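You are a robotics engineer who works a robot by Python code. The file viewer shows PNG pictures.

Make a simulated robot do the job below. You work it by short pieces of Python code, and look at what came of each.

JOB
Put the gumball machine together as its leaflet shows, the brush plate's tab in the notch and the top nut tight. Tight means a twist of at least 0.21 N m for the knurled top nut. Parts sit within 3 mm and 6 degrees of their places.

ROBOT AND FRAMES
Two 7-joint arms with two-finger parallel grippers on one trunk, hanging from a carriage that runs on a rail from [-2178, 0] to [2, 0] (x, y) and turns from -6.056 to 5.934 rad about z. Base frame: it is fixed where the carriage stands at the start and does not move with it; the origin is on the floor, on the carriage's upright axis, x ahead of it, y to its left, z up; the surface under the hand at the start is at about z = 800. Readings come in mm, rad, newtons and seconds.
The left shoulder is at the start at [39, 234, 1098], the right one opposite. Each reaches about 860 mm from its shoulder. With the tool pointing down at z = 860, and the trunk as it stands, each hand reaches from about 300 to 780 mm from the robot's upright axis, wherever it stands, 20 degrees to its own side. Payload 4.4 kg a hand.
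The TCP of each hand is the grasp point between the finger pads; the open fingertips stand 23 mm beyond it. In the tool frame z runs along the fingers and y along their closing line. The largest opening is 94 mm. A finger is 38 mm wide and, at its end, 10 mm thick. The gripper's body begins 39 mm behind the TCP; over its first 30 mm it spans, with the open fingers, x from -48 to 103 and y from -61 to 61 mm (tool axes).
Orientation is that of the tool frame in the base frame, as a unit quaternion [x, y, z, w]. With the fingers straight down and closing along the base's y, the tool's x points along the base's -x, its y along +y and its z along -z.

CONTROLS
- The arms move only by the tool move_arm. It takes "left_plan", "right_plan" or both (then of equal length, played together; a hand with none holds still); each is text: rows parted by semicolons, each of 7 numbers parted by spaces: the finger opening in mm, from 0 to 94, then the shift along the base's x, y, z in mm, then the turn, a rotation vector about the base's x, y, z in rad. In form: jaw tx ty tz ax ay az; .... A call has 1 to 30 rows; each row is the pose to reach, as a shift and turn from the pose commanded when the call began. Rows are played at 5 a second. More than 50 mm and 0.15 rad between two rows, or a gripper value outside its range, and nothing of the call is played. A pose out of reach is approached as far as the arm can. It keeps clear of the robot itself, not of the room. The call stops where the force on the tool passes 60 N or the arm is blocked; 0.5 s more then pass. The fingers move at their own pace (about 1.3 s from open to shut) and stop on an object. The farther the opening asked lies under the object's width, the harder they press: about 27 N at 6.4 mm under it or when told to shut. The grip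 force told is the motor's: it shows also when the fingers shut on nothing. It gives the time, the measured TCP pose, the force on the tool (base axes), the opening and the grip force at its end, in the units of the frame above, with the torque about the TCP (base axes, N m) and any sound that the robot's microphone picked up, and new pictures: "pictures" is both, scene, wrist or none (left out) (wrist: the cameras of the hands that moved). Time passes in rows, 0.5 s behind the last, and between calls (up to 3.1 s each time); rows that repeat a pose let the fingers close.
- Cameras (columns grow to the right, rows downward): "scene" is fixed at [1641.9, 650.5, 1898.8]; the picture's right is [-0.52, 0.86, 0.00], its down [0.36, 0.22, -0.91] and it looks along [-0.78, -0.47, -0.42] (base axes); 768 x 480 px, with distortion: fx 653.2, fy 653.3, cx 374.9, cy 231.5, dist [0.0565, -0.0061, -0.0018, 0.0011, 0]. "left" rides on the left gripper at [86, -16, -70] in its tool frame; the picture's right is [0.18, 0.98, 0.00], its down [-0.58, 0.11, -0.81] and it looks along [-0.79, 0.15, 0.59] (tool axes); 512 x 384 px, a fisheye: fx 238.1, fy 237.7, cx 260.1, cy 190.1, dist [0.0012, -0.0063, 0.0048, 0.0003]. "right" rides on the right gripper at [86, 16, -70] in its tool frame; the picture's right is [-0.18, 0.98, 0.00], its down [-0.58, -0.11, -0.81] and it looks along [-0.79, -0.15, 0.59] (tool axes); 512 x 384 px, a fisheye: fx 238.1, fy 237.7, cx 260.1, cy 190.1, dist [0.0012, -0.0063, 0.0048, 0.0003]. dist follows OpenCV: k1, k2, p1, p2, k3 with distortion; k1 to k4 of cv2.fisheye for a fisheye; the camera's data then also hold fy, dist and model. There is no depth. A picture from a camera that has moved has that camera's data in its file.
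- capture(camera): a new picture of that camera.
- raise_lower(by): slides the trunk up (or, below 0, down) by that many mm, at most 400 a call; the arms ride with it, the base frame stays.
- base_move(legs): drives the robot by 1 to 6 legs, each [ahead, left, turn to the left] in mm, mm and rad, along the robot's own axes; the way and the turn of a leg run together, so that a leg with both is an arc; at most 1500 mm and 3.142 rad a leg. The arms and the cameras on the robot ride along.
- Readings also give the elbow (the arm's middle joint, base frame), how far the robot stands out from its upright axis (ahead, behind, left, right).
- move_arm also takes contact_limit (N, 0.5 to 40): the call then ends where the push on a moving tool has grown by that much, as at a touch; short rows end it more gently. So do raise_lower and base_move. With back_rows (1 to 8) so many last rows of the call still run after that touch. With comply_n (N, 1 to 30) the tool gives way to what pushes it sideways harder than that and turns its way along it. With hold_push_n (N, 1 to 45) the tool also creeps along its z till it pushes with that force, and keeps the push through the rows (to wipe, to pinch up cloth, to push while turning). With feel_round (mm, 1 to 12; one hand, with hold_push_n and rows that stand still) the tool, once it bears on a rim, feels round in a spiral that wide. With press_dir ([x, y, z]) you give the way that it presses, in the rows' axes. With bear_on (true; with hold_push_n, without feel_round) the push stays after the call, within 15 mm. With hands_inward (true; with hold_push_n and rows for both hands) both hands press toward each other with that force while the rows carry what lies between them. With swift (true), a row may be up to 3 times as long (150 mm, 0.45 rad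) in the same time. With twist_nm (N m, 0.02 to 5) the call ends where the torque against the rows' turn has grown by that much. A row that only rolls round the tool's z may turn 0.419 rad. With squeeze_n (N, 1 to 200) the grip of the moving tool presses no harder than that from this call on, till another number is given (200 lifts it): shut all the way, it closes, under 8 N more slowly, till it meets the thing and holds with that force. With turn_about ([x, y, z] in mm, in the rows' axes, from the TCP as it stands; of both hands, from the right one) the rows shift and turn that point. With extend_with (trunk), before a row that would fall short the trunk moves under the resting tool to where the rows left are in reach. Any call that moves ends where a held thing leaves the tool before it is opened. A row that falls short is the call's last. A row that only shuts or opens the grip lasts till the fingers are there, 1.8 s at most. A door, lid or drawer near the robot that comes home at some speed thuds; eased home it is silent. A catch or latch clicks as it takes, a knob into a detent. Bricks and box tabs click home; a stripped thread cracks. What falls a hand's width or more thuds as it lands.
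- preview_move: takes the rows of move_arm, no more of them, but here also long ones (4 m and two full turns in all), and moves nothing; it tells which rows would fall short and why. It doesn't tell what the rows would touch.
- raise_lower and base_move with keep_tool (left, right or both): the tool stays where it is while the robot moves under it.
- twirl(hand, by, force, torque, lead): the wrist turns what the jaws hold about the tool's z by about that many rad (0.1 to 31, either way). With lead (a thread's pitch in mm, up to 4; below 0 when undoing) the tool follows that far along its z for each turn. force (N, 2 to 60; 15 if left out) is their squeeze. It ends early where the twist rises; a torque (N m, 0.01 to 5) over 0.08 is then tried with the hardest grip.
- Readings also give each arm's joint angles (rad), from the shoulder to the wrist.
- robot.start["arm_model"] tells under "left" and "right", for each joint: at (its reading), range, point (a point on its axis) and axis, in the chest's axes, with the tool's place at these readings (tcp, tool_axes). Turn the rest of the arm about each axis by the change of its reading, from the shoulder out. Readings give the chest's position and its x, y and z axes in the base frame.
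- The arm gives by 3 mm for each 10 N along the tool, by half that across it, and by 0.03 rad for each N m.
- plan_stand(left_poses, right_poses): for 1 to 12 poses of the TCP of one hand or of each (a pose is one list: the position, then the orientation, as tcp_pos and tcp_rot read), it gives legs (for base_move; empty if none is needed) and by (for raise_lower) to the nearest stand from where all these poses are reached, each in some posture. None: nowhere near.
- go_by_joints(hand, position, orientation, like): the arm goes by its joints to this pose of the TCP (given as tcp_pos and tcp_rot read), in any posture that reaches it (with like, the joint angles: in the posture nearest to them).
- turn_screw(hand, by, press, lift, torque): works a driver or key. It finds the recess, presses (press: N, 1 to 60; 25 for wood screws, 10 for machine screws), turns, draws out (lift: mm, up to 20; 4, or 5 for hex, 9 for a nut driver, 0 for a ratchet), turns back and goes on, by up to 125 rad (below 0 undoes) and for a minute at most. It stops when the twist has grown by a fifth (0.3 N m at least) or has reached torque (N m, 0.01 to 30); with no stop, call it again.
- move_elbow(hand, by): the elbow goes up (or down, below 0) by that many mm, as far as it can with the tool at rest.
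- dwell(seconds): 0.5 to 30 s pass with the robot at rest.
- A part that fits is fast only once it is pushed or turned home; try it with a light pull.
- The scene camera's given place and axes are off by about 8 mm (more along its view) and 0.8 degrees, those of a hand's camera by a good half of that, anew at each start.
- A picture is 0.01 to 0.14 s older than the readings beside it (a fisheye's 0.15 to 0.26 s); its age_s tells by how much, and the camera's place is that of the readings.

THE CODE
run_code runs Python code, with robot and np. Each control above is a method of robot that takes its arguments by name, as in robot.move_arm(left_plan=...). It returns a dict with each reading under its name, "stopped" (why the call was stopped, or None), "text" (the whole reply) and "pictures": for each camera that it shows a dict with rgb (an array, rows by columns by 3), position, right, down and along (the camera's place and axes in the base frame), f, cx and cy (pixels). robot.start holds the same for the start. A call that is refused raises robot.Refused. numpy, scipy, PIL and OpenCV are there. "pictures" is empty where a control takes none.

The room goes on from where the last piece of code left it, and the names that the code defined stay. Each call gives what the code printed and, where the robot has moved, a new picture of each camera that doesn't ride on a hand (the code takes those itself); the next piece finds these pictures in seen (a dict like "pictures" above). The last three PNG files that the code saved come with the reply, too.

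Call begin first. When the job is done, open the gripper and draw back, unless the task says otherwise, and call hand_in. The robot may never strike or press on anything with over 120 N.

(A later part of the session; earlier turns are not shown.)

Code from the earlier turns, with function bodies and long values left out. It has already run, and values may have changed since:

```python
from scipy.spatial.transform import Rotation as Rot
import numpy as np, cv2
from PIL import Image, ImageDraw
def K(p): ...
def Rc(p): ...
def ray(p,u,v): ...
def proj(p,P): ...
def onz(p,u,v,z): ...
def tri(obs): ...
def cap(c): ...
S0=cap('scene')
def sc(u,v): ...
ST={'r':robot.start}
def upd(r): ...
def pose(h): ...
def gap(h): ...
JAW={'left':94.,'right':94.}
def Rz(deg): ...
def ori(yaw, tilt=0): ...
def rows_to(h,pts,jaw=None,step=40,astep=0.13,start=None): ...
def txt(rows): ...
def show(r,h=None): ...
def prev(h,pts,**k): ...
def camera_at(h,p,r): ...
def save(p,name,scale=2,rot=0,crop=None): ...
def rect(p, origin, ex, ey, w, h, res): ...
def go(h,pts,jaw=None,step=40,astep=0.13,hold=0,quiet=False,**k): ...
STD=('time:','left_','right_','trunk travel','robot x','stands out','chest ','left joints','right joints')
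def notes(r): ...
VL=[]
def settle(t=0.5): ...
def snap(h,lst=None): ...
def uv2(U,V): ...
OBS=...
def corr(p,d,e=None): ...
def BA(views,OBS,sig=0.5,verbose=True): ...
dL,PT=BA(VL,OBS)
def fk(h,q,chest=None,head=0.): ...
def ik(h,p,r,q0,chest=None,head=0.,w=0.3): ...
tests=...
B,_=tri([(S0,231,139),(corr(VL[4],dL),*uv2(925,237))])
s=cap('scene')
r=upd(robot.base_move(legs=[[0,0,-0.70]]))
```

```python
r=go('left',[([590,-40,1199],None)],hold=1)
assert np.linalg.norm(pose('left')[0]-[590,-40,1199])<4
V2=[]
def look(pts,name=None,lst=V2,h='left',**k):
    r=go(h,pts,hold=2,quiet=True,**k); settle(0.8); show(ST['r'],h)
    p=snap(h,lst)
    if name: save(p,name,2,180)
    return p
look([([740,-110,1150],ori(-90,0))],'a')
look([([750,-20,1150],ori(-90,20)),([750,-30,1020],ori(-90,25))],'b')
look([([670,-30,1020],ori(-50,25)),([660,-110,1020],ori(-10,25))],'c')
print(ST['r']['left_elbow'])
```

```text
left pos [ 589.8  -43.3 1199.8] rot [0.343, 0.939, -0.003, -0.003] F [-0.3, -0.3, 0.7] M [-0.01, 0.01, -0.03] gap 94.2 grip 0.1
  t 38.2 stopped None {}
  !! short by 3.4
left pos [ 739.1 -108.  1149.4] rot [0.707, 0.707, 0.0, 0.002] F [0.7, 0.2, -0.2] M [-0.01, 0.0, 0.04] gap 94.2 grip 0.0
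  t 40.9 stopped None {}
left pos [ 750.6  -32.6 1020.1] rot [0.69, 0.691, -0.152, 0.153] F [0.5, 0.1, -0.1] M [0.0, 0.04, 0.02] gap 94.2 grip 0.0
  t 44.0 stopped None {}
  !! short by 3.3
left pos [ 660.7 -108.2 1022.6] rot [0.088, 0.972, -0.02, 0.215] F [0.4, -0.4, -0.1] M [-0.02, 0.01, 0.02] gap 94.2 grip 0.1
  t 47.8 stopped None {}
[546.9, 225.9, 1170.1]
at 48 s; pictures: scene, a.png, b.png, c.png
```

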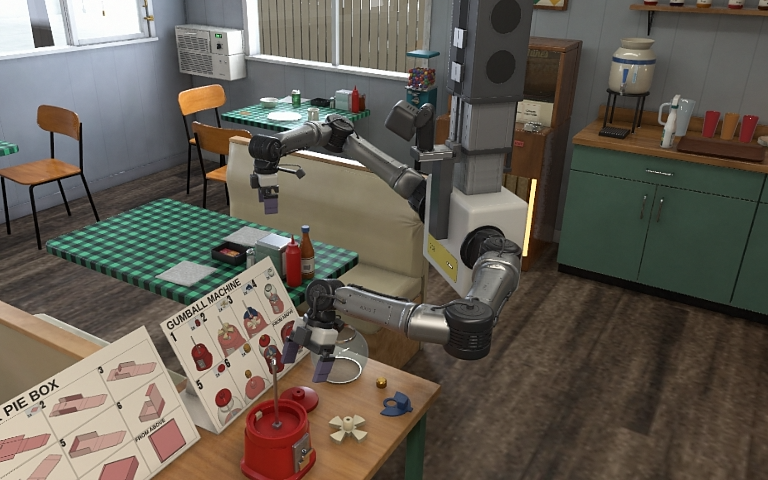

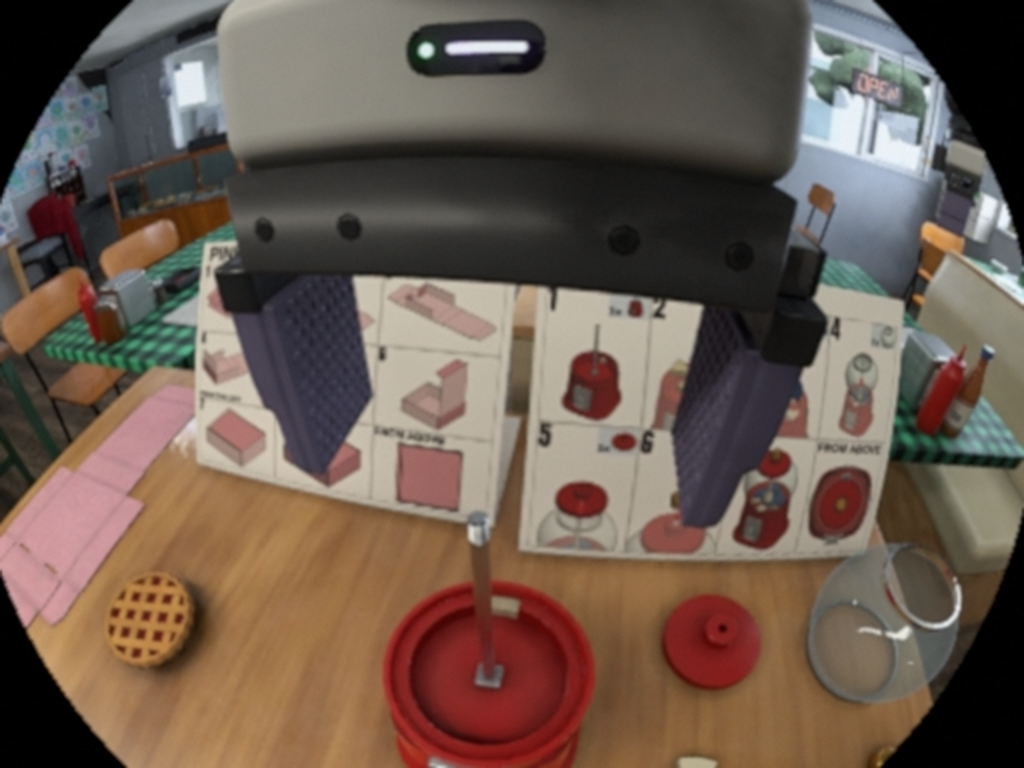

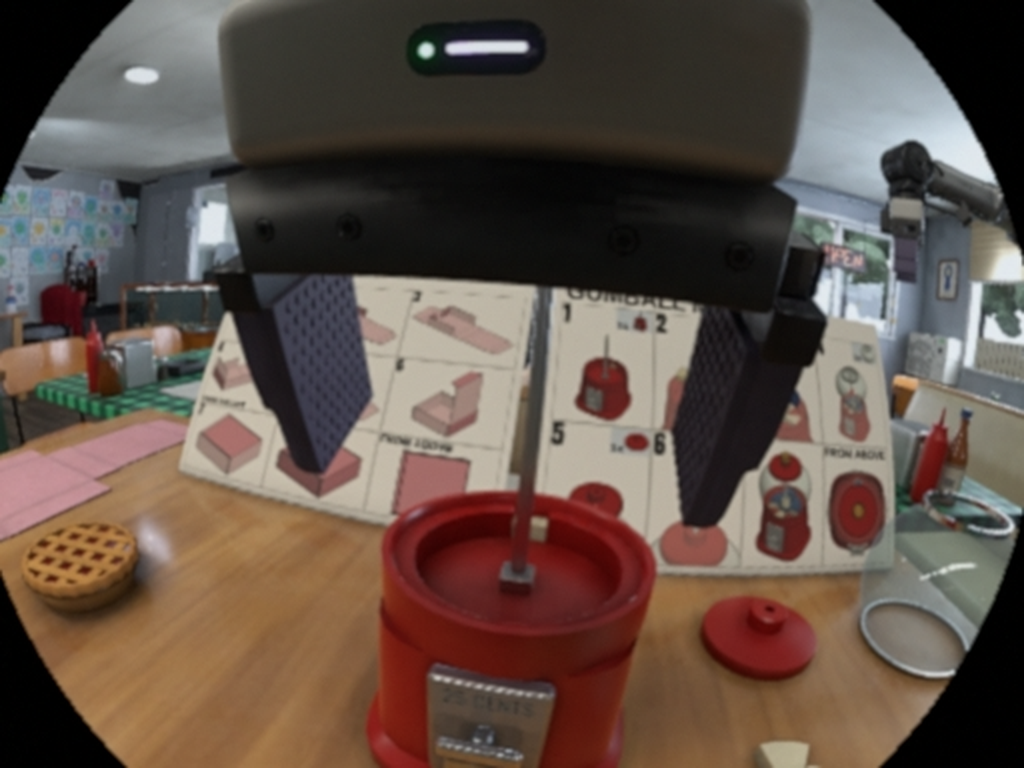

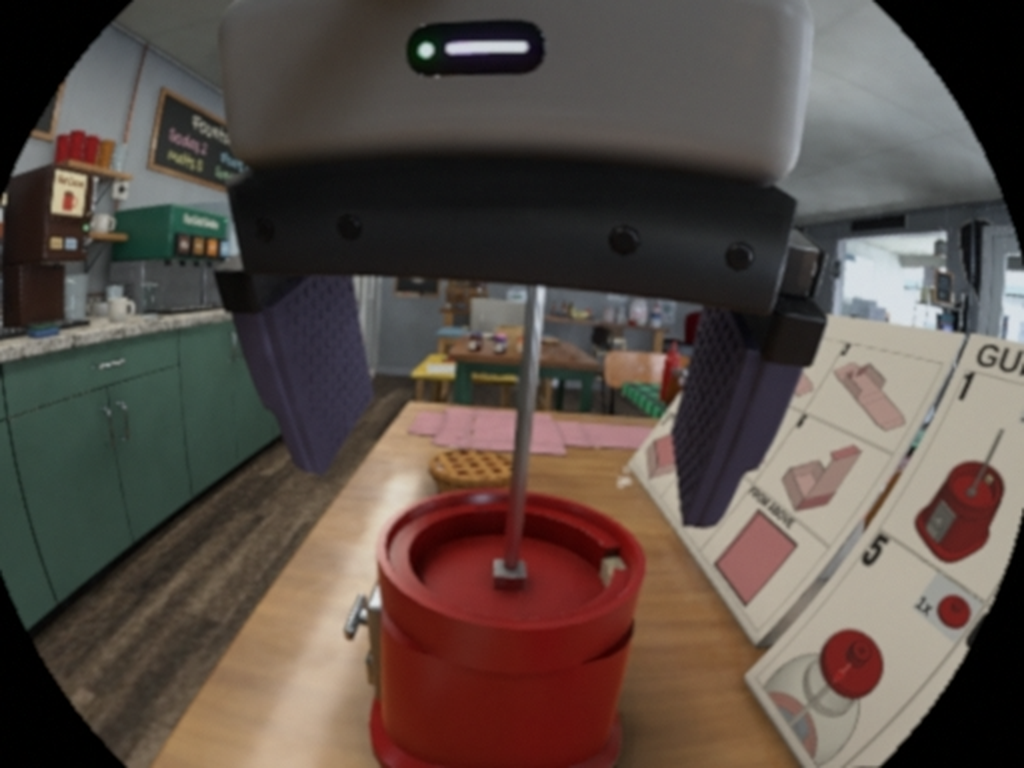

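```python
CMD={'left':pose('left'),'right':pose('right')}
def go(h,pts,jaw=None,step=40,astep=0.13,hold=0,quiet=False,**k):
    if jaw is not None: JAW[h]=jaw
    rows=rows_to(h,pts,step=step,astep=astep,start=CMD[h])
    rows+= [rows[-1]]*hold
    assert len(rows)<=30,len(rows)
    r=upd(robot.move_arm(**{h+'_plan':txt(rows)},**k))
    p0,r0=CMD[h]; CMD[h]=(p0+np.array(rows[-1][1:4]),Rot.from_rotvec(rows[-1][4:7])*r0)
    if r['stopped'] or 'out of reach' in r['text'] or 'hold_push_n' in k or 'comply_n' in k:
        CMD[h]=pose(h); print('  (cmd reset)')
    if not quiet or r['stopped']: show(r,h)
    notes(r)
    return r
def notes(r):
    for l in r['text'].split('\n'):
        if l.strip() and (not l.startswith(STD)): print('  >>',l)
def err(h):
    p,R=pose(h); return p-CMD[h][0], np.degrees((R*CMD[h][1].inv()).as_rotvec())
def look(pts,name=None,lst=V2,h='left',**k):
    r=go(h,pts,hold=2,quiet=True,**k); settle(0.8)
    p=snap(h,lst); p['cmd']=CMD[h]
    print(len(lst)-1 if lst is not None else '',pose(h)[0],'meas-cmd',*err(h),'chest z',ST['r']['chest position'][2],'elbow',ST['r'][h+'_elbow'])
    if name: save(p,name,2,180)
    return p
look([([660,-120,1130],ori(-10,10)),([720,-120,1130],ori(0,0))],'a')
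look([([720,-150,1130],ori(-45,-10))])
look([([720,-170,1130],ori(-90,10))])
look([([700,-150,1130],ori(-130,10))],'b')
look([([600,-200,1130],ori(-90,0))])
look([([590,-230,1080],ori(-90,35))])
look([([620,-230,1080],ori(-125,30))])
look([([580,-230,1060],ori(-55,25))],'c')
```

```text
3 [ 720.5 -119.1 1129.1] meas-cmd [ 0.5  0.9 -0.9] [0.11 0.11 0.23] chest z 1148.4 elbow [552.9, 150.6, 1208.8]
4 [ 718.4 -150.2 1127.6] meas-cmd [-1.6 -0.2 -2.4] [ 0.39 -0.25  0.48] chest z 1152.0 elbow [543.1, 80.9, 1225.3]
5 [ 719.7 -169.9 1126.1] meas-cmd [-0.3  0.1 -3.9] [ 0.02 -0.4   0.12] chest z 1142.9 elbow [549.8, 130.3, 1210.3]
6 [ 698.4 -151.  1127. ] meas-cmd [-1.6 -1.  -3. ] [-0.01 -0.25  0.27] chest z 1143.4 elbow [549.0, 142.0, 1201.2]
7 [ 601.6 -197.4 1126.9] meas-cmd [ 1.6  2.6 -3.1] [ 0.08 -0.08  0.24] chest z 1142.5 elbow [548.1, 115.2, 1220.2]
8 [ 588.9 -230.1 1077.6] meas-cmd [-1.1 -0.1 -2.4] [-0.05  0.28  0.34] chest z 1141.6 elbow [552.7, 187.1, 1155.9]
9 [ 617.8 -229.6 1077.7] meas-cmd [-2.2  0.4 -2.3] [-0.11  0.34  0.51] chest z 1150.5 elbow [558.7, 138.9, 1151.3]
10 [ 580.5 -229.2 1056.8] meas-cmd [ 0.5  0.8 -3.2] [-0.03  0.04  0.23] chest z 1146.6 elbow [557.3, 152.2, 1172.1]
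at 69 s; pictures: scene, a.png, b.png, c.png
```

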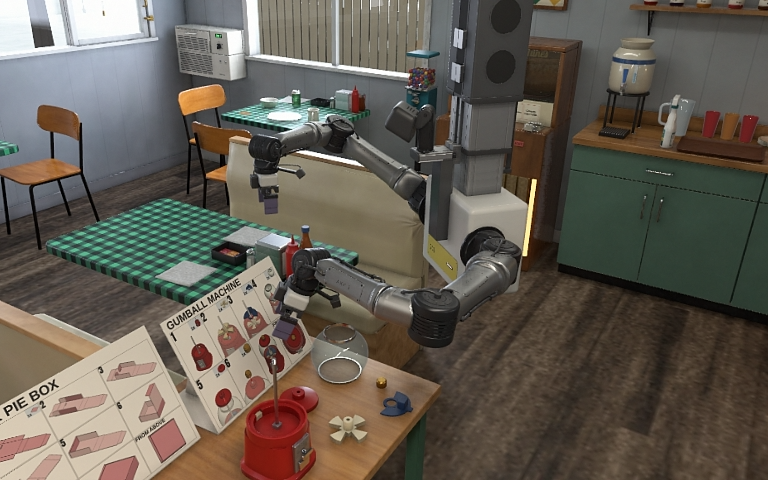

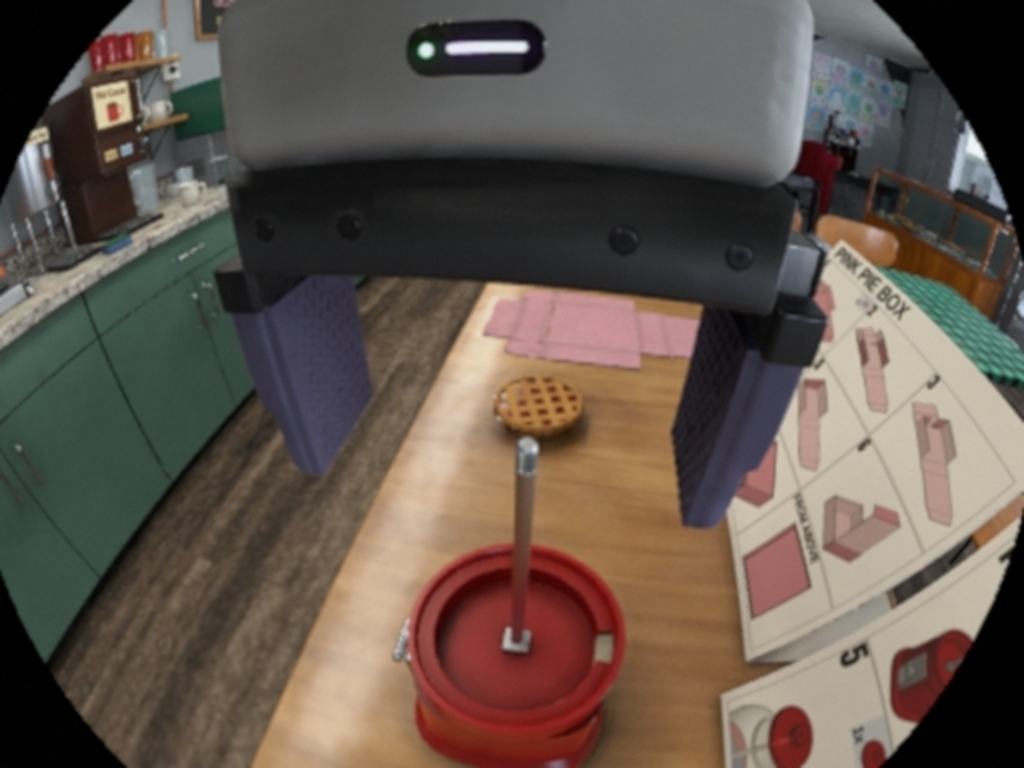

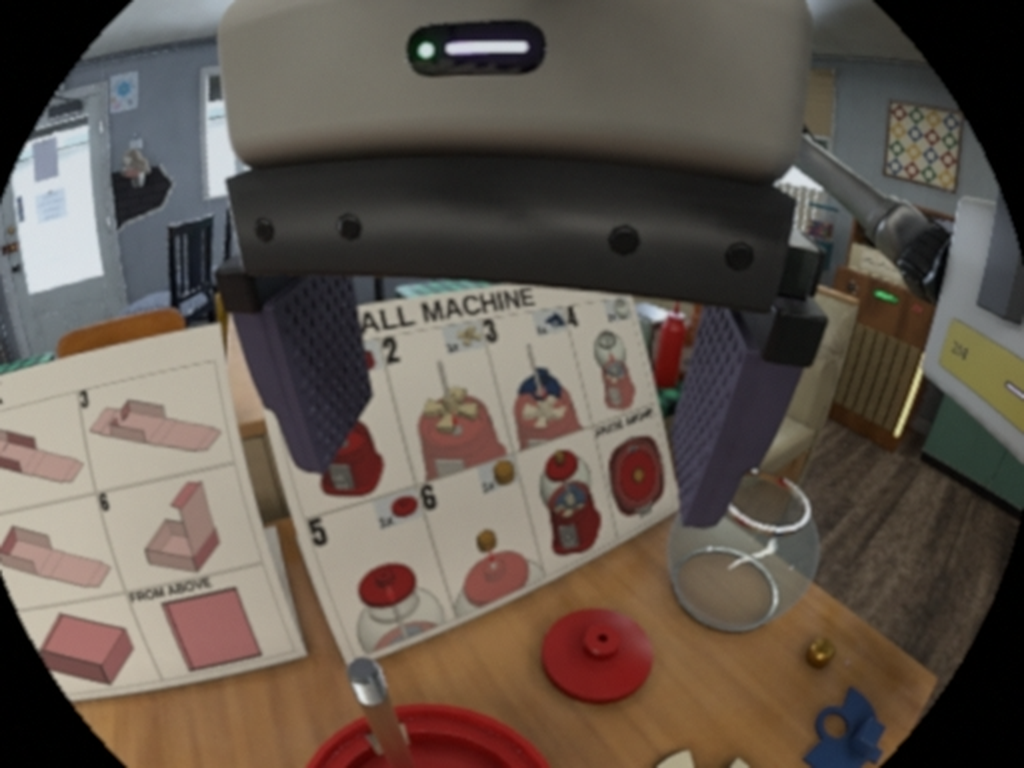

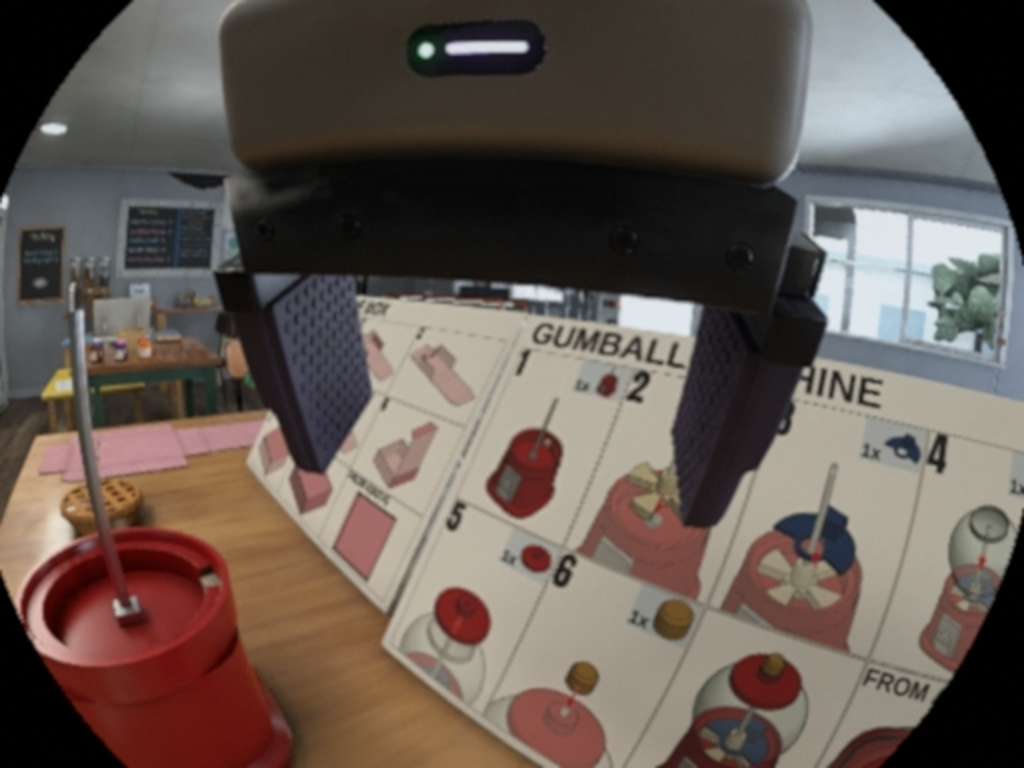

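```python
MASK=np.ones((768,1024),np.uint8)
cv2.fillPoly(MASK,[np.array([(205,0),(205,290),(255,410),(285,475),(325,485),(380,405),(365,285),(695,315),(663,430),(675,535),(720,535),(770,470),(835,340),(835,0)])],0)
MASK=cv2.resize(MASK[::-1,::-1].copy(),(512,384),interpolation=cv2.INTER_NEAREST)
yy,xx=np.mgrid[:384,:512]; MASK[np.hypot(xx-260,yy-190)>245]=0
MASK[:3]=0;MASK[-3:]=0
def warp(q,P,shape):
    uv=proj(q,P).astype(np.float32).reshape(shape+(2,))
    g=cv2.cvtColor(q['rgb'],cv2.COLOR_RGB2GRAY).astype(np.float32)
    im=cv2.remap(g,uv[...,0],uv[...,1],cv2.INTER_CUBIC)
    m=cv2.remap(MASK,uv[...,0],uv[...,1],cv2.INTER_NEAREST,borderValue=0)
    return im,m,uv
def track(views,surf,shape,half=10,search=7,thr=0.9,nmax=40,tag='',maxscale=3.0,refs=None):
    b,a=np.mgrid[:shape[0],:shape[1]]
    P=surf(a.ravel().astype(float),b.ravel().astype(float))
    W=[warp(q,P,shape) for q in views]
    okm=[]
    for im,m,uv in W:
        J=np.stack([np.gradient(uv,axis=0),np.gradient(uv,axis=1)],-1)
        sv=np.linalg.svd(J[::4,::4],compute_uv=False)[...,1].astype(np.float32)
        sv=cv2.resize(sv,shape[::-1])
        okm.append((cv2.erode(m,np.ones((2*half+5,2*half+5),np.uint8))>0)&(sv>1/maxscale))
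    taken=np.zeros(shape,np.uint8); out={}
    e=half+search+1
    for ri in (refs or range(len(views))):
        im,m,uv=W[ri]; mm=(okm[ri]&(taken==0)).astype(np.uint8); mm[:e]=0;mm[-e:]=0;mm[:,:e]=0;mm[:,-e:]=0
        ev=cv2.cornerMinEigenVal(cv2.GaussianBlur(im,(0,0),1.2),11); mm[ev<2.0]=0
        c=cv2.goodFeaturesToTrack(cv2.GaussianBlur(im,(0,0),1.2),nmax,0.001,half*1.6,mask=mm,blockSize=11)
        if c is None: continue
        for x,y in c[:,0].astype(int):
            T=im[y-half:y+half+1,x-half:x+half+1]; o={ri:tuple(uv[y,x])}
            for j,(im2,m2,uv2_) in enumerate(W):
                if j==ri or not okm[j][y,x]: continue
                S=cv2.matchTemplate(im2[y-half-search:y+half+search+1,x-half-search:x+half+search+1],T,cv2.TM_CCOEFF_NORMED)
                iy,ix=np.unravel_index(S.argmax(),S.shape)
                if S.max()<thr or min(iy,ix)==0 or max(iy,ix)==2*search: continue
                g=np.array([S[iy,ix+1]-S[iy,ix-1],S[iy+1,ix]-S[iy-1,ix]])/2
                hxy=(S[iy+1,ix+1]+S[iy-1,ix-1]-S[iy+1,ix-1]-S[iy-1,ix+1])/4
                H=np.array([[S[iy,ix+1]+S[iy,ix-1]-2*S[iy,ix],hxy],[hxy,S[iy+1,ix]+S[iy-1,ix]-2*S[iy,ix]]])
                if np.linalg.det(H)<=0: continue
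                dd=-np.linalg.solve(H,g)
                if abs(dd).max()>1: continue
                xx_,yy_=x+ix-search+dd[0],y+iy-search+dd[1]
                if not okm[j][int(yy_),int(xx_)]: continue
                o[j]=tuple(proj(views[j],surf(np.array([xx_]),np.array([yy_])))[0])
            if len(o)>=3:
                out['%s_%d_%d'%(tag,x,y)]=o; cv2.circle(taken,(int(x),int(y)),int(half*1.5),1,-1)
    return out,W
ALL=VL[1:5]+VL[7:]+V2
VV=[corr(p,dL) for p in ALL]
a0=PT['leafbl']; exl=PT['d6']-PT['d5']; exl/=np.linalg.norm(exl); eyl=PT['leafbl']-PT['d5']; eyl-=exl*(eyl@exl); eyl/=np.linalg.norm(eyl)
surf1=lambda a,b:a0+np.outer(a-10,exl)+np.outer(b-290,eyl)
T1,W1=track(VV,surf1,(300,430),half=12,tag='g')
# pie leaflet: same lean, next to it
c1=tri([(VV[8],*uv2(490,522)),(VV[8+3],*uv2(747,659)),(VV[8+6],*uv2(305,656))]); print(c1)
c2=tri([(VV[8],*uv2(196,463)),(VV[9],*uv2(180,468)),(VV[18],*uv2(247,463))]); print(c2)
ex2=c1[0]-c2[0]; ex2/=np.linalg.norm(ex2); ey2=eyl-ex2*(eyl@ex2); ey2/=np.linalg.norm(ey2)
surf2=lambda a,b:c1[0]+np.outer(a-410,ex2)+np.outer(b-290,ey2)
T2,W2=track(VV,surf2,(300,420),half=12,search=9,tag='p')
def surf3(a,b):
    az=np.radians(40-a*0.25); el=np.radians(35-b*0.25)
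    return np.array([640,-80,1130.])+3000*np.stack([np.cos(az)*np.cos(el),np.sin(az)*np.cos(el),np.sin(el)],1)
T3,W3=track(VV,surf3,(190,1000),half=8,search=22,thr=0.92,tag='f',nmax=25)
print(len(T1),len(T2),len(T3),[sum(len(o) for o in T.values()) for T in (T1,T2,T3)])
```

```text
(array([ 792.84, -321.78,  815.22]), [array([ 0.2, -1.6]), array([-0.1,  0.4]), array([0.3, 1.8])])
(array([1210.87, -324.95,  810.25]), [array([-0.4,  0.3]), array([ 0.2, -0.6]), array([0.2, 0.4])])
144 41 35 [1288, 321, 152]
at 69 s; pictures: none, as the robot has not moved
```

```python
from scipy.sparse import lil_matrix
def BA2(views,T,d0,sp=1.0,sr=0.003,sig=0.25,it=2):
    T={k:dict(v) for k,v in T.items()}
    for rep in range(it):
        names=[n for n in T if len(T[n])>=3]; nv=len(views)
        vv=[corr(p,d0) for p in views]
        X0=np.array([tri([(vv[i],*T[n][i]) for i in T[n]])[0] for n in names])
        js=[[j for j,n in enumerate(names) if i in T[n]] for i in range(nv)]
        ob=[np.array([T[names[j]][i] for j in js[i]]).reshape(-1,2) for i in range(nv)]
        def f(x):
            d=x[:6]; E=x[6:6+6*nv].reshape(-1,6); X=x[6+6*nv:].reshape(-1,3); res=[]
            for i in range(nv):
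                if js[i]: res.append(((proj(corr(views[i],d,E[i]),X[js[i]])-ob[i])/sig).ravel())
            res+= [d[:3]/6,d[3:]/0.008,(E/np.array([sp]*3+[sr]*3)).ravel()]
            return np.concatenate(res)
        x=np.r_[d0,np.zeros(6*nv),X0.ravel()]; n=len(f(x)); S=lil_matrix((n,len(x)),dtype=int); k=0
        for i in range(nv):
            for j in js[i]:
                S[k:k+2,:6]=1; S[k:k+2,6+6*i:12+6*i]=1; S[k:k+2,6+6*nv+3*j:9+6*nv+3*j]=1; k+=2
        no=k
        for c in range(6+6*nv): S[k+c,c]=1
        from scipy.optimize._numdiff import approx_derivative
        for _ in range(12):
            r_=f(x); J=approx_derivative(f,x,sparsity=S).toarray()
            w=np.ones(n); rr=np.repeat(np.linalg.norm(r_[:no].reshape(-1,2),axis=1),2); w[:no]=1/(1+(rr/2.5)**2) if _>2 else 1/np.sqrt(1+rr/3)
            H=J.T@(J*w[:,None]); x=x-np.linalg.solve(H+1e-9*np.eye(len(x)),J.T@(w*r_))
        r_=f(x); e=np.linalg.norm(r_[:no].reshape(-1,2),axis=1)*sig; k=0
        for i in range(nv):
            for j in js[i]:
                if e[k]>1.2: del T[names[j]][i]
                k+=1
        C=np.sqrt(np.diag(np.linalg.inv(H+1e-9*np.eye(len(x)))))
        print('median px',np.median(e),'outl',(e>1.2).sum(),'d',x[:3],np.degrees(x[3:6]),'sd',C[:3],np.degrees(C[3:6])); d0=x[:6]
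    return x[:6],x[6:6+6*nv].reshape(-1,6),dict(zip(names,x[6+6*nv:].reshape(-1,3))),[len(j) for j in js]
TT={**T1,**T2,**T3}
# add the hand-picked part points (views VL7..9 -> ALL 4..6)
for n,o in OBS.items():
    oo={i-3:uv2(*o[i]) for i in o if i>=7}
    if len(oo)>=3: TT[n]=oo
dL2,EE,XX,nn=BA2(ALL,TT,dL)
for i,p in enumerate(ALL):
    print(i,nn[i],EE[i,:3],np.degrees(EE[i,3:]), ('cmd-meas',p['cmd'][0]-p['tcp'],np.degrees((p['cmd'][1]*p['R'].inv()).as_rotvec())) if 'cmd' in p else '')
```

```text
median px 0.08142198405474013 outl 62 d [ 2.61 -2.72 -7.08] [-0.28 -0.22 -0.01] sd [0.44 0.95 0.57] [0.07 0.1  0.07]
median px 0.07835504177781902 outl 1 d [ 2.61 -2.77 -7.01] [-0.28 -0.21 -0.01] sd [0.44 0.95 0.57] [0.07 0.1  0.07]
0 165 [-1.47  0.56  1.11] [0.11 0.03 0.35] 
1 147 [ 1.45 -0.01  0.09] [0.06 0.06 0.02] 
2 115 [ 0.41 -0.08  0.35] [ 0.22 -0.37 -0.54] 
3 61 [ 0.6  -1.35  0.18] [-0.33  0.21  0.12] 
4 6 [-0.29 -0.16 -0.64] [ 0.06  0.04 -0.09] 
5 26 [0.23 0.56 0.76] [0.05 0.   0.07] 
6 45 [-0.4   0.56 -0.21] [ 0.03 -0.06 -0.04] 
7 126 [ 0.58  0.22 -0.13] [-0.11  0.03 -0.09] 
8 80 [ 0.81  0.97 -0.79] [ 0.   -0.07 -0.02] 
9 80 [ 0.32  0.15 -0.07] [ 0.07  0.01 -0.02] 
10 40 [ 0.23 -1.32  0.  ] [-0.04  0.1   0.15] 
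11 41 [-0.2  -0.15 -0.31] [-0.04 -0.1   0.06] ('cmd-meas', array([-0.5, -0.9,  0.9]), array([-0.11, -0.11, -0.23]))
12 70 [-1.1   0.17 -0.43] [ 0.05 -0.12  0.11] ('cmd-meas', array([1.6, 0.2, 2.4]), array([-0.39,  0.25, -0.48]))
13 134 [0.4  0.02 0.1 ] [ 0.02 -0.02  0.01] ('cmd-meas', array([ 0.3, -0.1,  3.9]), array([-0.02,  0.4 , -0.12]))
14 132 [-0.83 -0.45 -0.55] [-0.01 -0.01 -0.02] ('cmd-meas', array([1.6, 1. , 3. ]), array([ 0.01,  0.25, -0.27]))
15 95 [-0.29 -0.15  1.64] [ 0.1   0.01 -0.18] ('cmd-meas', array([-1.6, -2.6,  3.1]), array([-0.08,  0.08, -0.24]))
16 135 [-0.22  0.39 -0.98] [-0.02 -0.01  0.01] ('cmd-meas', array([1.1, 0.1, 2.4]), array([ 0.05, -0.28, -0.34]))
17 117 [-0.45 -0.31 -0.3 ] [-0.04  0.13 -0.02] ('cmd-meas', array([ 2.2, -0.4,  2.3]), array([ 0.11, -0.34, -0.51]))
18 90 [0.21 0.38 0.18] [-0.13 -0.04  0.06] ('cmd-meas', array([-0.5, -0.8,  3.2]), array([ 0.03, -0.04, -0.23]))
at 69 s; pictures: none, as the robot has not moved
```

```python
dL=dL2
VC=[corr(p,dL,EE[i]) for i,p in enumerate(ALL)]
for n in XX:
    if n[:2] not in ('g_','p_','f_'): print(n,XX[n])
def top(q,c,z,half,res):
    # seen from above: right=+x, down=-y
    return np.ascontiguousarray(rect(q,[c[0]-half,c[1]+half,z],[1,0,0],[0,-1,0],2*half,2*half,res))
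def grid(im,c,half,res,st=10,col=(255,255,0)):
    for x in np.arange(np.ceil((c[0]-half)/st)*st,c[0]+half,st):
        cv2.putText(im,'%d'%x,(int((x-c[0]+half)*res)-10,10),0,0.33,col)
        for y in np.arange(np.ceil((c[1]-half)/st)*st,c[1]+half,st):
            cv2.circle(im,(int(round((x-c[0]+half)*res)),int(round((c[1]+half-y)*res))),1,col,-1)
    for y in np.arange(np.ceil((c[1]-half)/st)*st,c[1]+half,st): cv2.putText(im,'%d'%y,(0,int((c[1]+half-y)*res)+4),0,0.33,col)
    return im
def tile(ims,n):
    while len(ims)%n: ims=ims+[np.zeros_like(ims[0])]
    return np.vstack([np.hstack(ims[i:i+n]) for i in range(0,len(ims),n)])
print('rod top',tri([(VC[8],*uv2(478,519)),(VC[11],*uv2(527,445)),(VC[14],*uv2(363,669)),(VC[18],*uv2(78,310))]))
print('square',tri([(VC[8],*uv2(490,673)),(VC[9],*uv2(518,573)),(VC[10],*uv2(510,569)),(VC[11],*uv2(517,638)),(VC[18],*uv2(126,606))]))
c=(754,-120)
Image.fromarray(tile([grid(top(VC[i],c,911,22,10),c,22,10) for i in (8,9,10,11,12,18)],3)).save('a.png')
Image.fromarray(tile([grid(top(VC[i],c,921,75,4),c,75,4) for i in (8,9,11,12)],2)).save('b.png')
# finger corners on the picture
p=ALL[11]; q=corr(p,dL); im=np.ascontiguousarray(np.array(Image.fromarray(p['rgb']).resize((1536,1152),Image.LANCZOS)))
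for sx in (-19,19):
    for sy in (-57,-47,47,57):
        u,v=proj(q,p['tcp']+p['R'].apply([sx,sy,23]))[0]; cv2.circle(im,(int(u*3+1),int(v*3+1)),3,(255,255,0),-1)
Image.fromarray(im[300:800,350:1250][::-1,::-1]).save('c.png')
```

```text
whole [581.87 -41.2  839.44]
bA [485.66  -8.57 805.2 ]
W1 [533.28 -52.13 815.32]
S1 [570.8    6.76 814.76]
S2 [603.65   2.79 815.61]
E1 [629.45 -30.71 814.77]
rod top (array([ 753.63, -121.04, 1076.37]), [array([ 0.7, -2.4]), array([-2.5, -4.7]), array([ 0.9, -5.6]), array([-1.3,  5.4])])
square (array([ 752.1 , -119.58,  910.81]), [array([ 0.4, -0.7]), array([-0.1,  0.4]), array([-0.1,  0.4]), array([ 0.2, -0.4]), array([-0.8, -0. ])])
at 69 s; pictures: a.png, b.png, c.png
```

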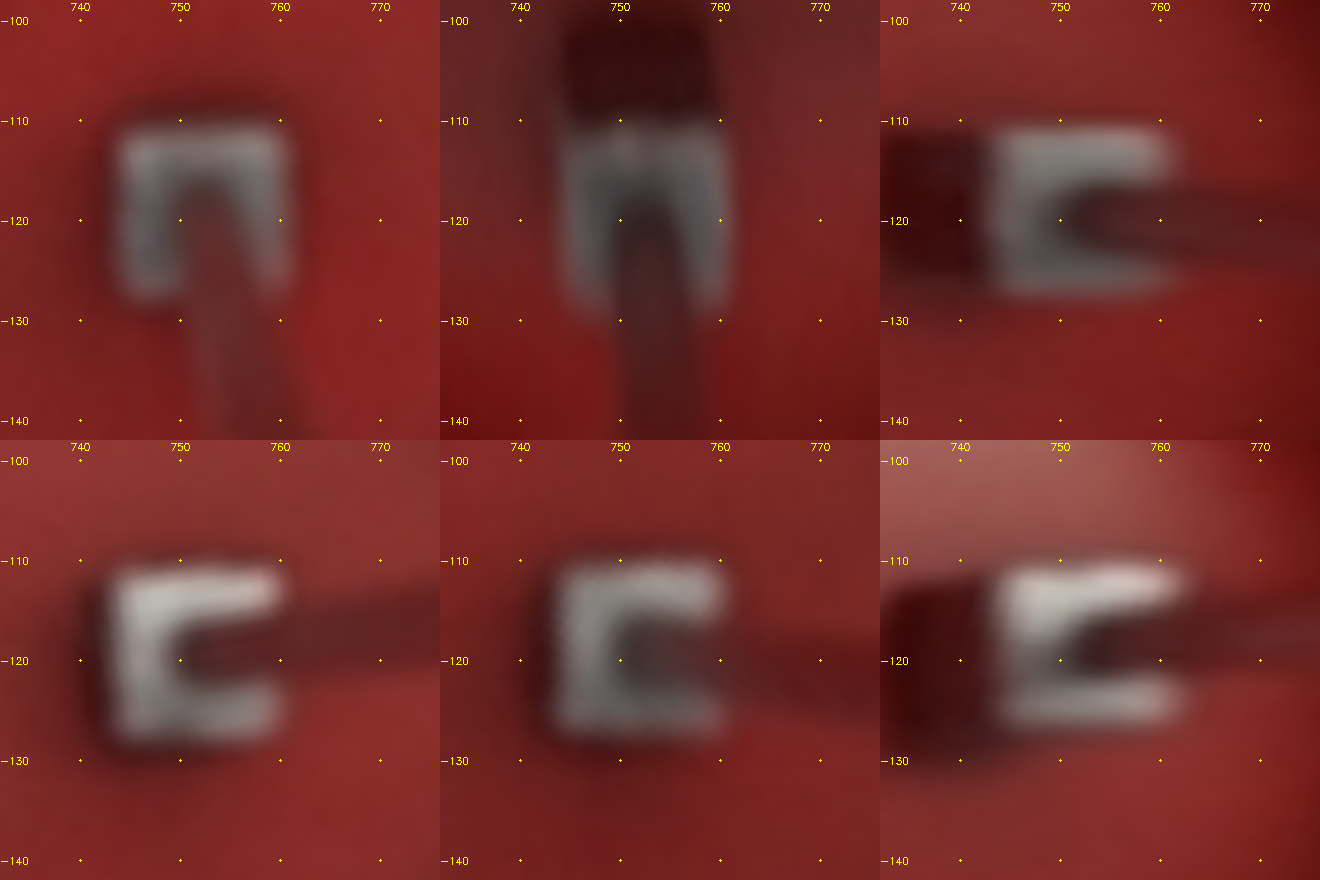

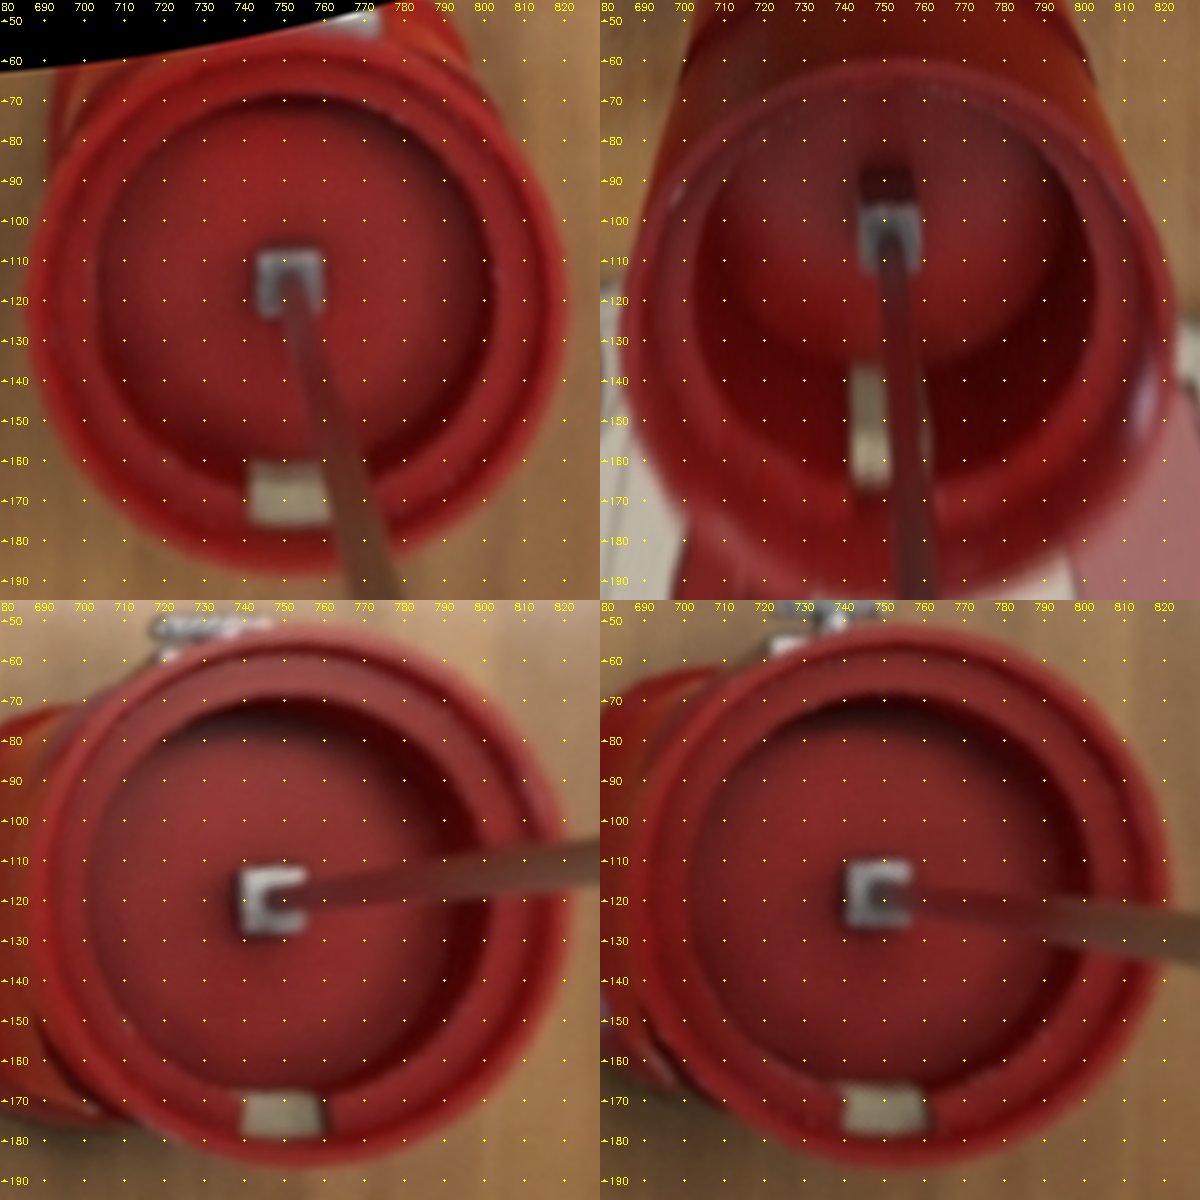

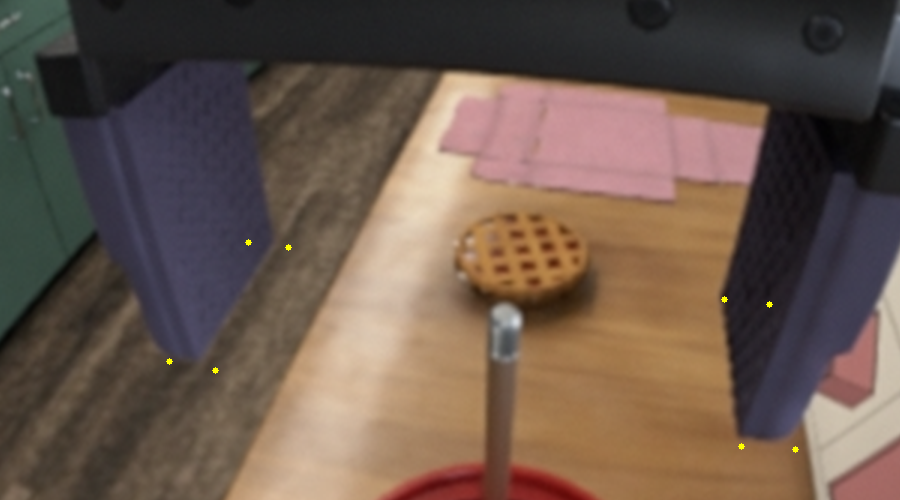

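```python
def side(q,c,z0,z1,half,res,st=5,lab=True):
    # vertical plane through c that faces the camera
    d=np.array([c[0],c[1],0])-q['position']*[1,1,0]; d/=np.linalg.norm(d); e=np.array([d[1],-d[0],0])
    im=np.ascontiguousarray(rect(q,np.array([c[0],c[1],z1])-e*half,e,[0,0,-1],2*half,z1-z0,res))
    for z in np.arange(np.ceil(z0/st)*st,z1,st):
        y=int(round((z1-z)*res))
        if z%10==0: cv2.putText(im,'%d'%z,(0,y+4),0,0.33,(255,255,0))
        for a in np.arange(-(half//st)*st,half,st): cv2.circle(im,(int(round((a+half)*res)),y),1,(0,255,255) if abs(a)<1e-6 else (255,255,0),-1)
    cv2.putText(im,'r=(%.2f,%.2f) el %.0f'%(e[0],e[1],np.degrees(np.arctan2(q['position'][2]-(z0+z1)/2,np.linalg.norm(np.array(c[:2])-q['position'][:2])))),(30,12),0,0.4,(255,255,255))
    return im
ROD=np.array([752.1,-119.4])
Image.fromarray(tile([side(VC[i],ROD,1050,1100,15,8) for i in (3,7,8,11,12,14,16,17,18)],5)).save('a.png')
c=(582,-41.5)
Image.fromarray(tile([grid(top(VC[i],c,815,58,4),c,58,4) for i in (4,5,6)]+[side(VC[i],c,780,896,58,4) for i in (4,5,6)],3)).save('b.png')
```

```text
at 69 s; pictures: a.png, b.png
```

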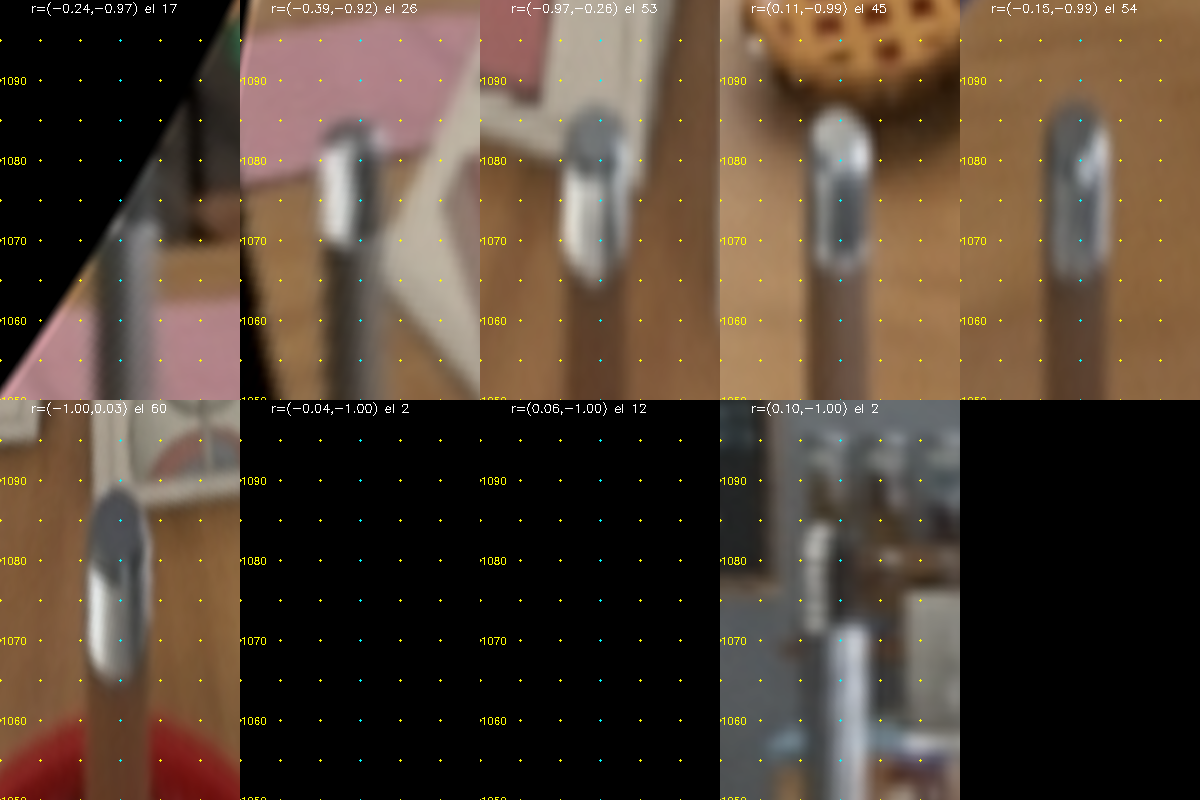

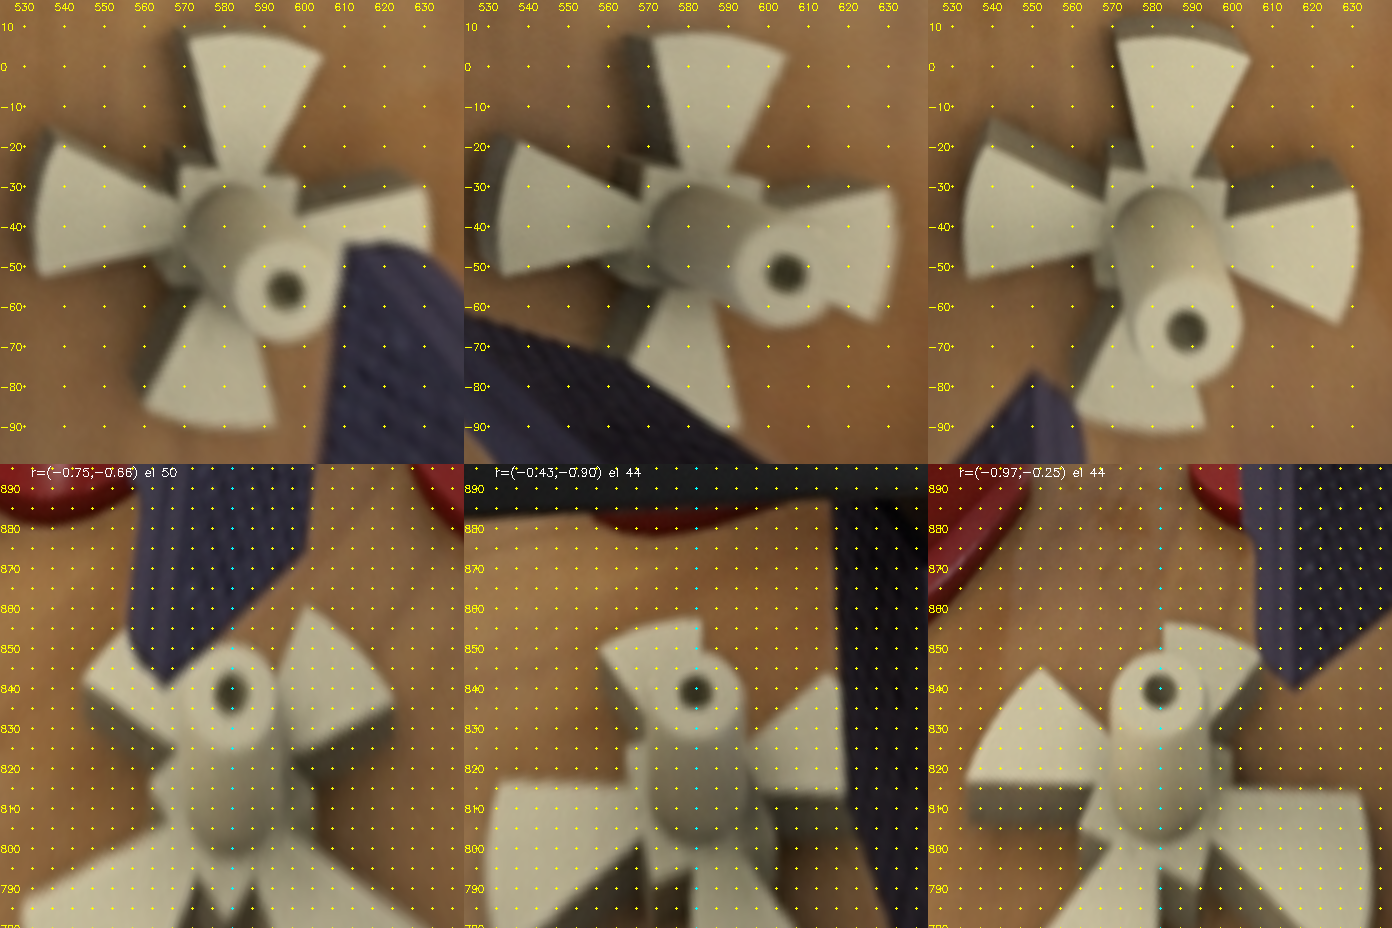

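```python
ROD=np.array([752.4,-119.3])
def fine(h,p,R,n=3,tol=0.5,rtol=0.15,verbose=True,**k):
    p=np.array(p,float)
    for i in range(n+1):
        P,Q=pose(h); e=p-P; er=R*Q.inv()
        if (np.linalg.norm(e)<tol and np.degrees(er.magnitude())<rtol) or i==n: break
        g=1.0 if i==0 else 0.8
        r=go(h,[(CMD[h][0]+g*e,Rot.from_rotvec(g*er.as_rotvec())*CMD[h][1])],hold=2,quiet=True,**k)
        if r['stopped']: break
    if verbose: print('fine',i,'target-meas',e,np.degrees(er.as_rotvec()))
go('left',[([560,-110,1040],ori(-90,0)),([520,-110,860],ori(-90,0))],jaw=30,hold=2)
r=go('left',[([520,-110,815],ori(-90,0))],step=5,contact_limit=3)
r=settle(); show(r,'left'); print(r['left_mean force'])
zt=pose('left')[0][2]-23; print('table',zt)
p=snap('left'); save(p,'a',2,180)
go('left',[([520,-110,900],ori(-90,0))],hold=1); print(err('left'))
```

```text
left pos [ 522.3 -108.5  857.1] rot [0.705, 0.709, 0.001, 0.001] F [-0.4, 0.2, 0.1] M [-0.05, -0.05, 0.02] gap 30.3 grip 0.0
  t 71.5 stopped None {}
  (cmd reset)
left pos [ 519.9 -109.7  822.5] rot [0.705, 0.709, 0.001, 0.001] F [-1.4, -0.4, 0.4] M [0.02, 0.05, 0.02] gap 30.3 grip 0.2
  t 73.8 stopped stopped in row 9 (left hand): the force on the tool changed by as much as was asked; the commanded pose now lies on the row's line, as far along as the tool got {}
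  >> stopped in row 9 (left hand): the force on the tool changed by as much as was asked; the commanded pose now lies on the row's line, as far along as the tool got
left pos [ 519.9 -109.7  822.5] rot [0.705, 0.709, 0.0, 0.002] F [-0.1, -1.0, 0.2] M [0.03, 0.0, 0.02] gap 30.3 grip 0.6
  t 74.3 stopped None {}
[0.23, -0.2, 0.28]
table 799.5
left pos [ 521.3 -110.2  899.3] rot [0.705, 0.709, 0.0, 0.002] F [-0.2, 0.7, -0.6] M [0.0, 0.01, 0.0] gap 30.3 grip 0.0
  t 75.2 stopped None {}
(array([ 1.3, -0.2, -0.7]), array([-0.16, -0.16,  0.32]))
at 75 s; pictures: scene, a.png
```

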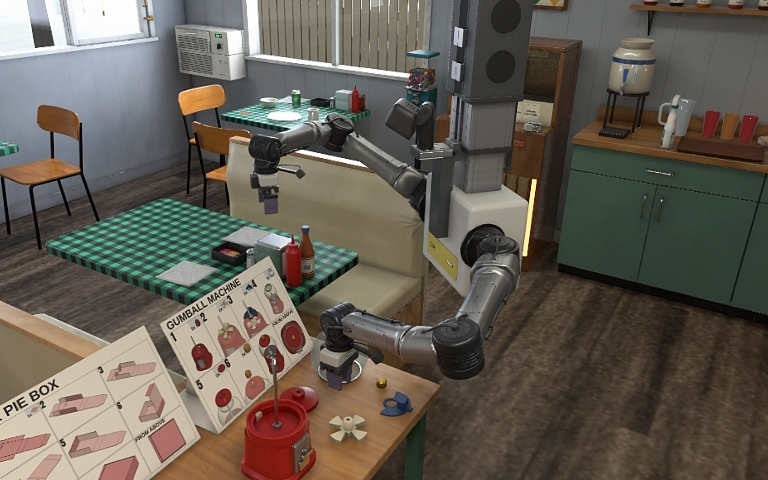

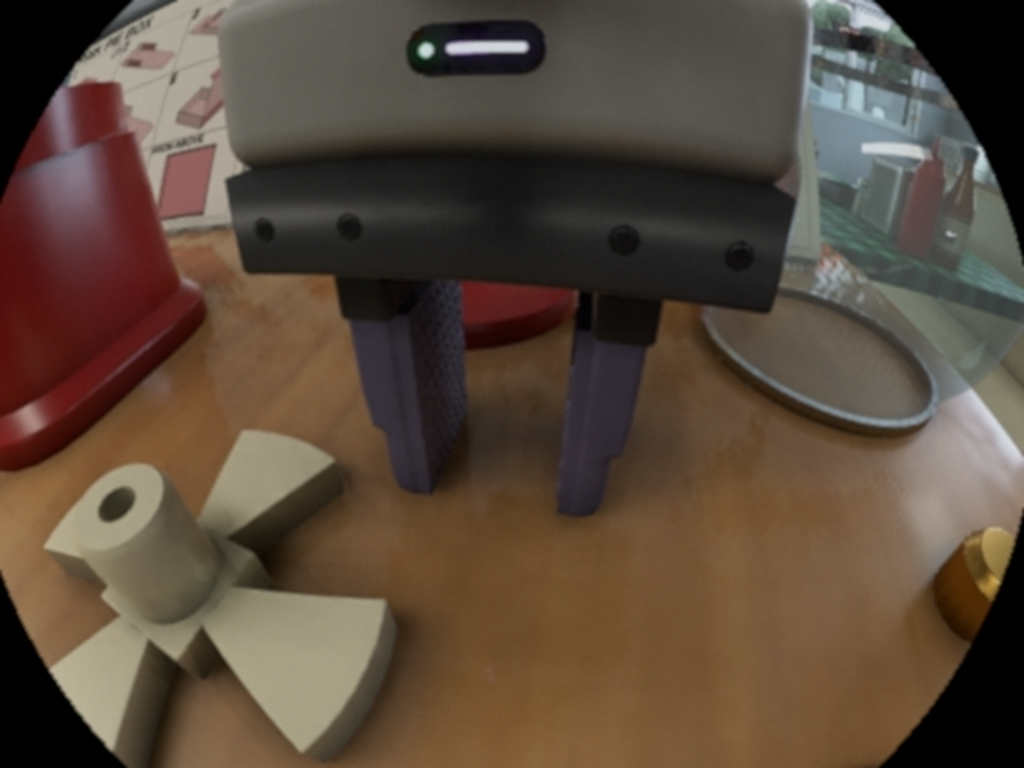

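```python
ALL.append(p); VC.append(corr(p,dL))
def bp(im): 
    g=cv2.cvtColor(im,cv2.COLOR_RGB2GRAY).astype(np.float32); return cv2.GaussianBlur(g,(0,0),2)-cv2.GaussianBlur(g,(0,0),10)
for pair in ((4,19),(6,19),(4,6),(5,6)):
    out=[]
    for z in np.arange(794,810,1.):
        A,B=[bp(top(VC[i],(505,-60),z,22,2))[10:-10,10:-10] for i in pair]
        out.append(np.corrcoef(A.ravel(),B.ravel())[0,1])
    print(pair,np.array(out))
c=(582,-41.2)
q=VC[19]
a=grid(top(q,c,815,58,5),c,58,5); b=side(q,(533.3,-52.1),790,848,29,10)
Image.fromarray(np.hstack([a,b])).save('a.png')
```

```text
(4, 19) [0.65 0.66 0.66 0.66 0.66 0.65 0.64 0.63 0.61 0.59 0.58 0.56 0.54 0.53 0.51 0.49]
(6, 19) [0.21 0.23 0.26 0.29 0.31 0.35 0.38 0.4  0.41 0.41 0.41 0.4  0.37 0.34 0.31 0.26]
(4, 6) [0.27 0.31 0.34 0.37 0.41 0.45 0.48 0.51 0.53 0.53 0.53 0.51 0.47 0.42 0.36 0.29]
(5, 6) [-0.07 -0.08 -0.07 -0.05 -0.02  0.03  0.08  0.11  0.12  0.11  0.1   0.09  0.07  0.06  0.03  0.  ]
at 75 s; pictures: a.png
```

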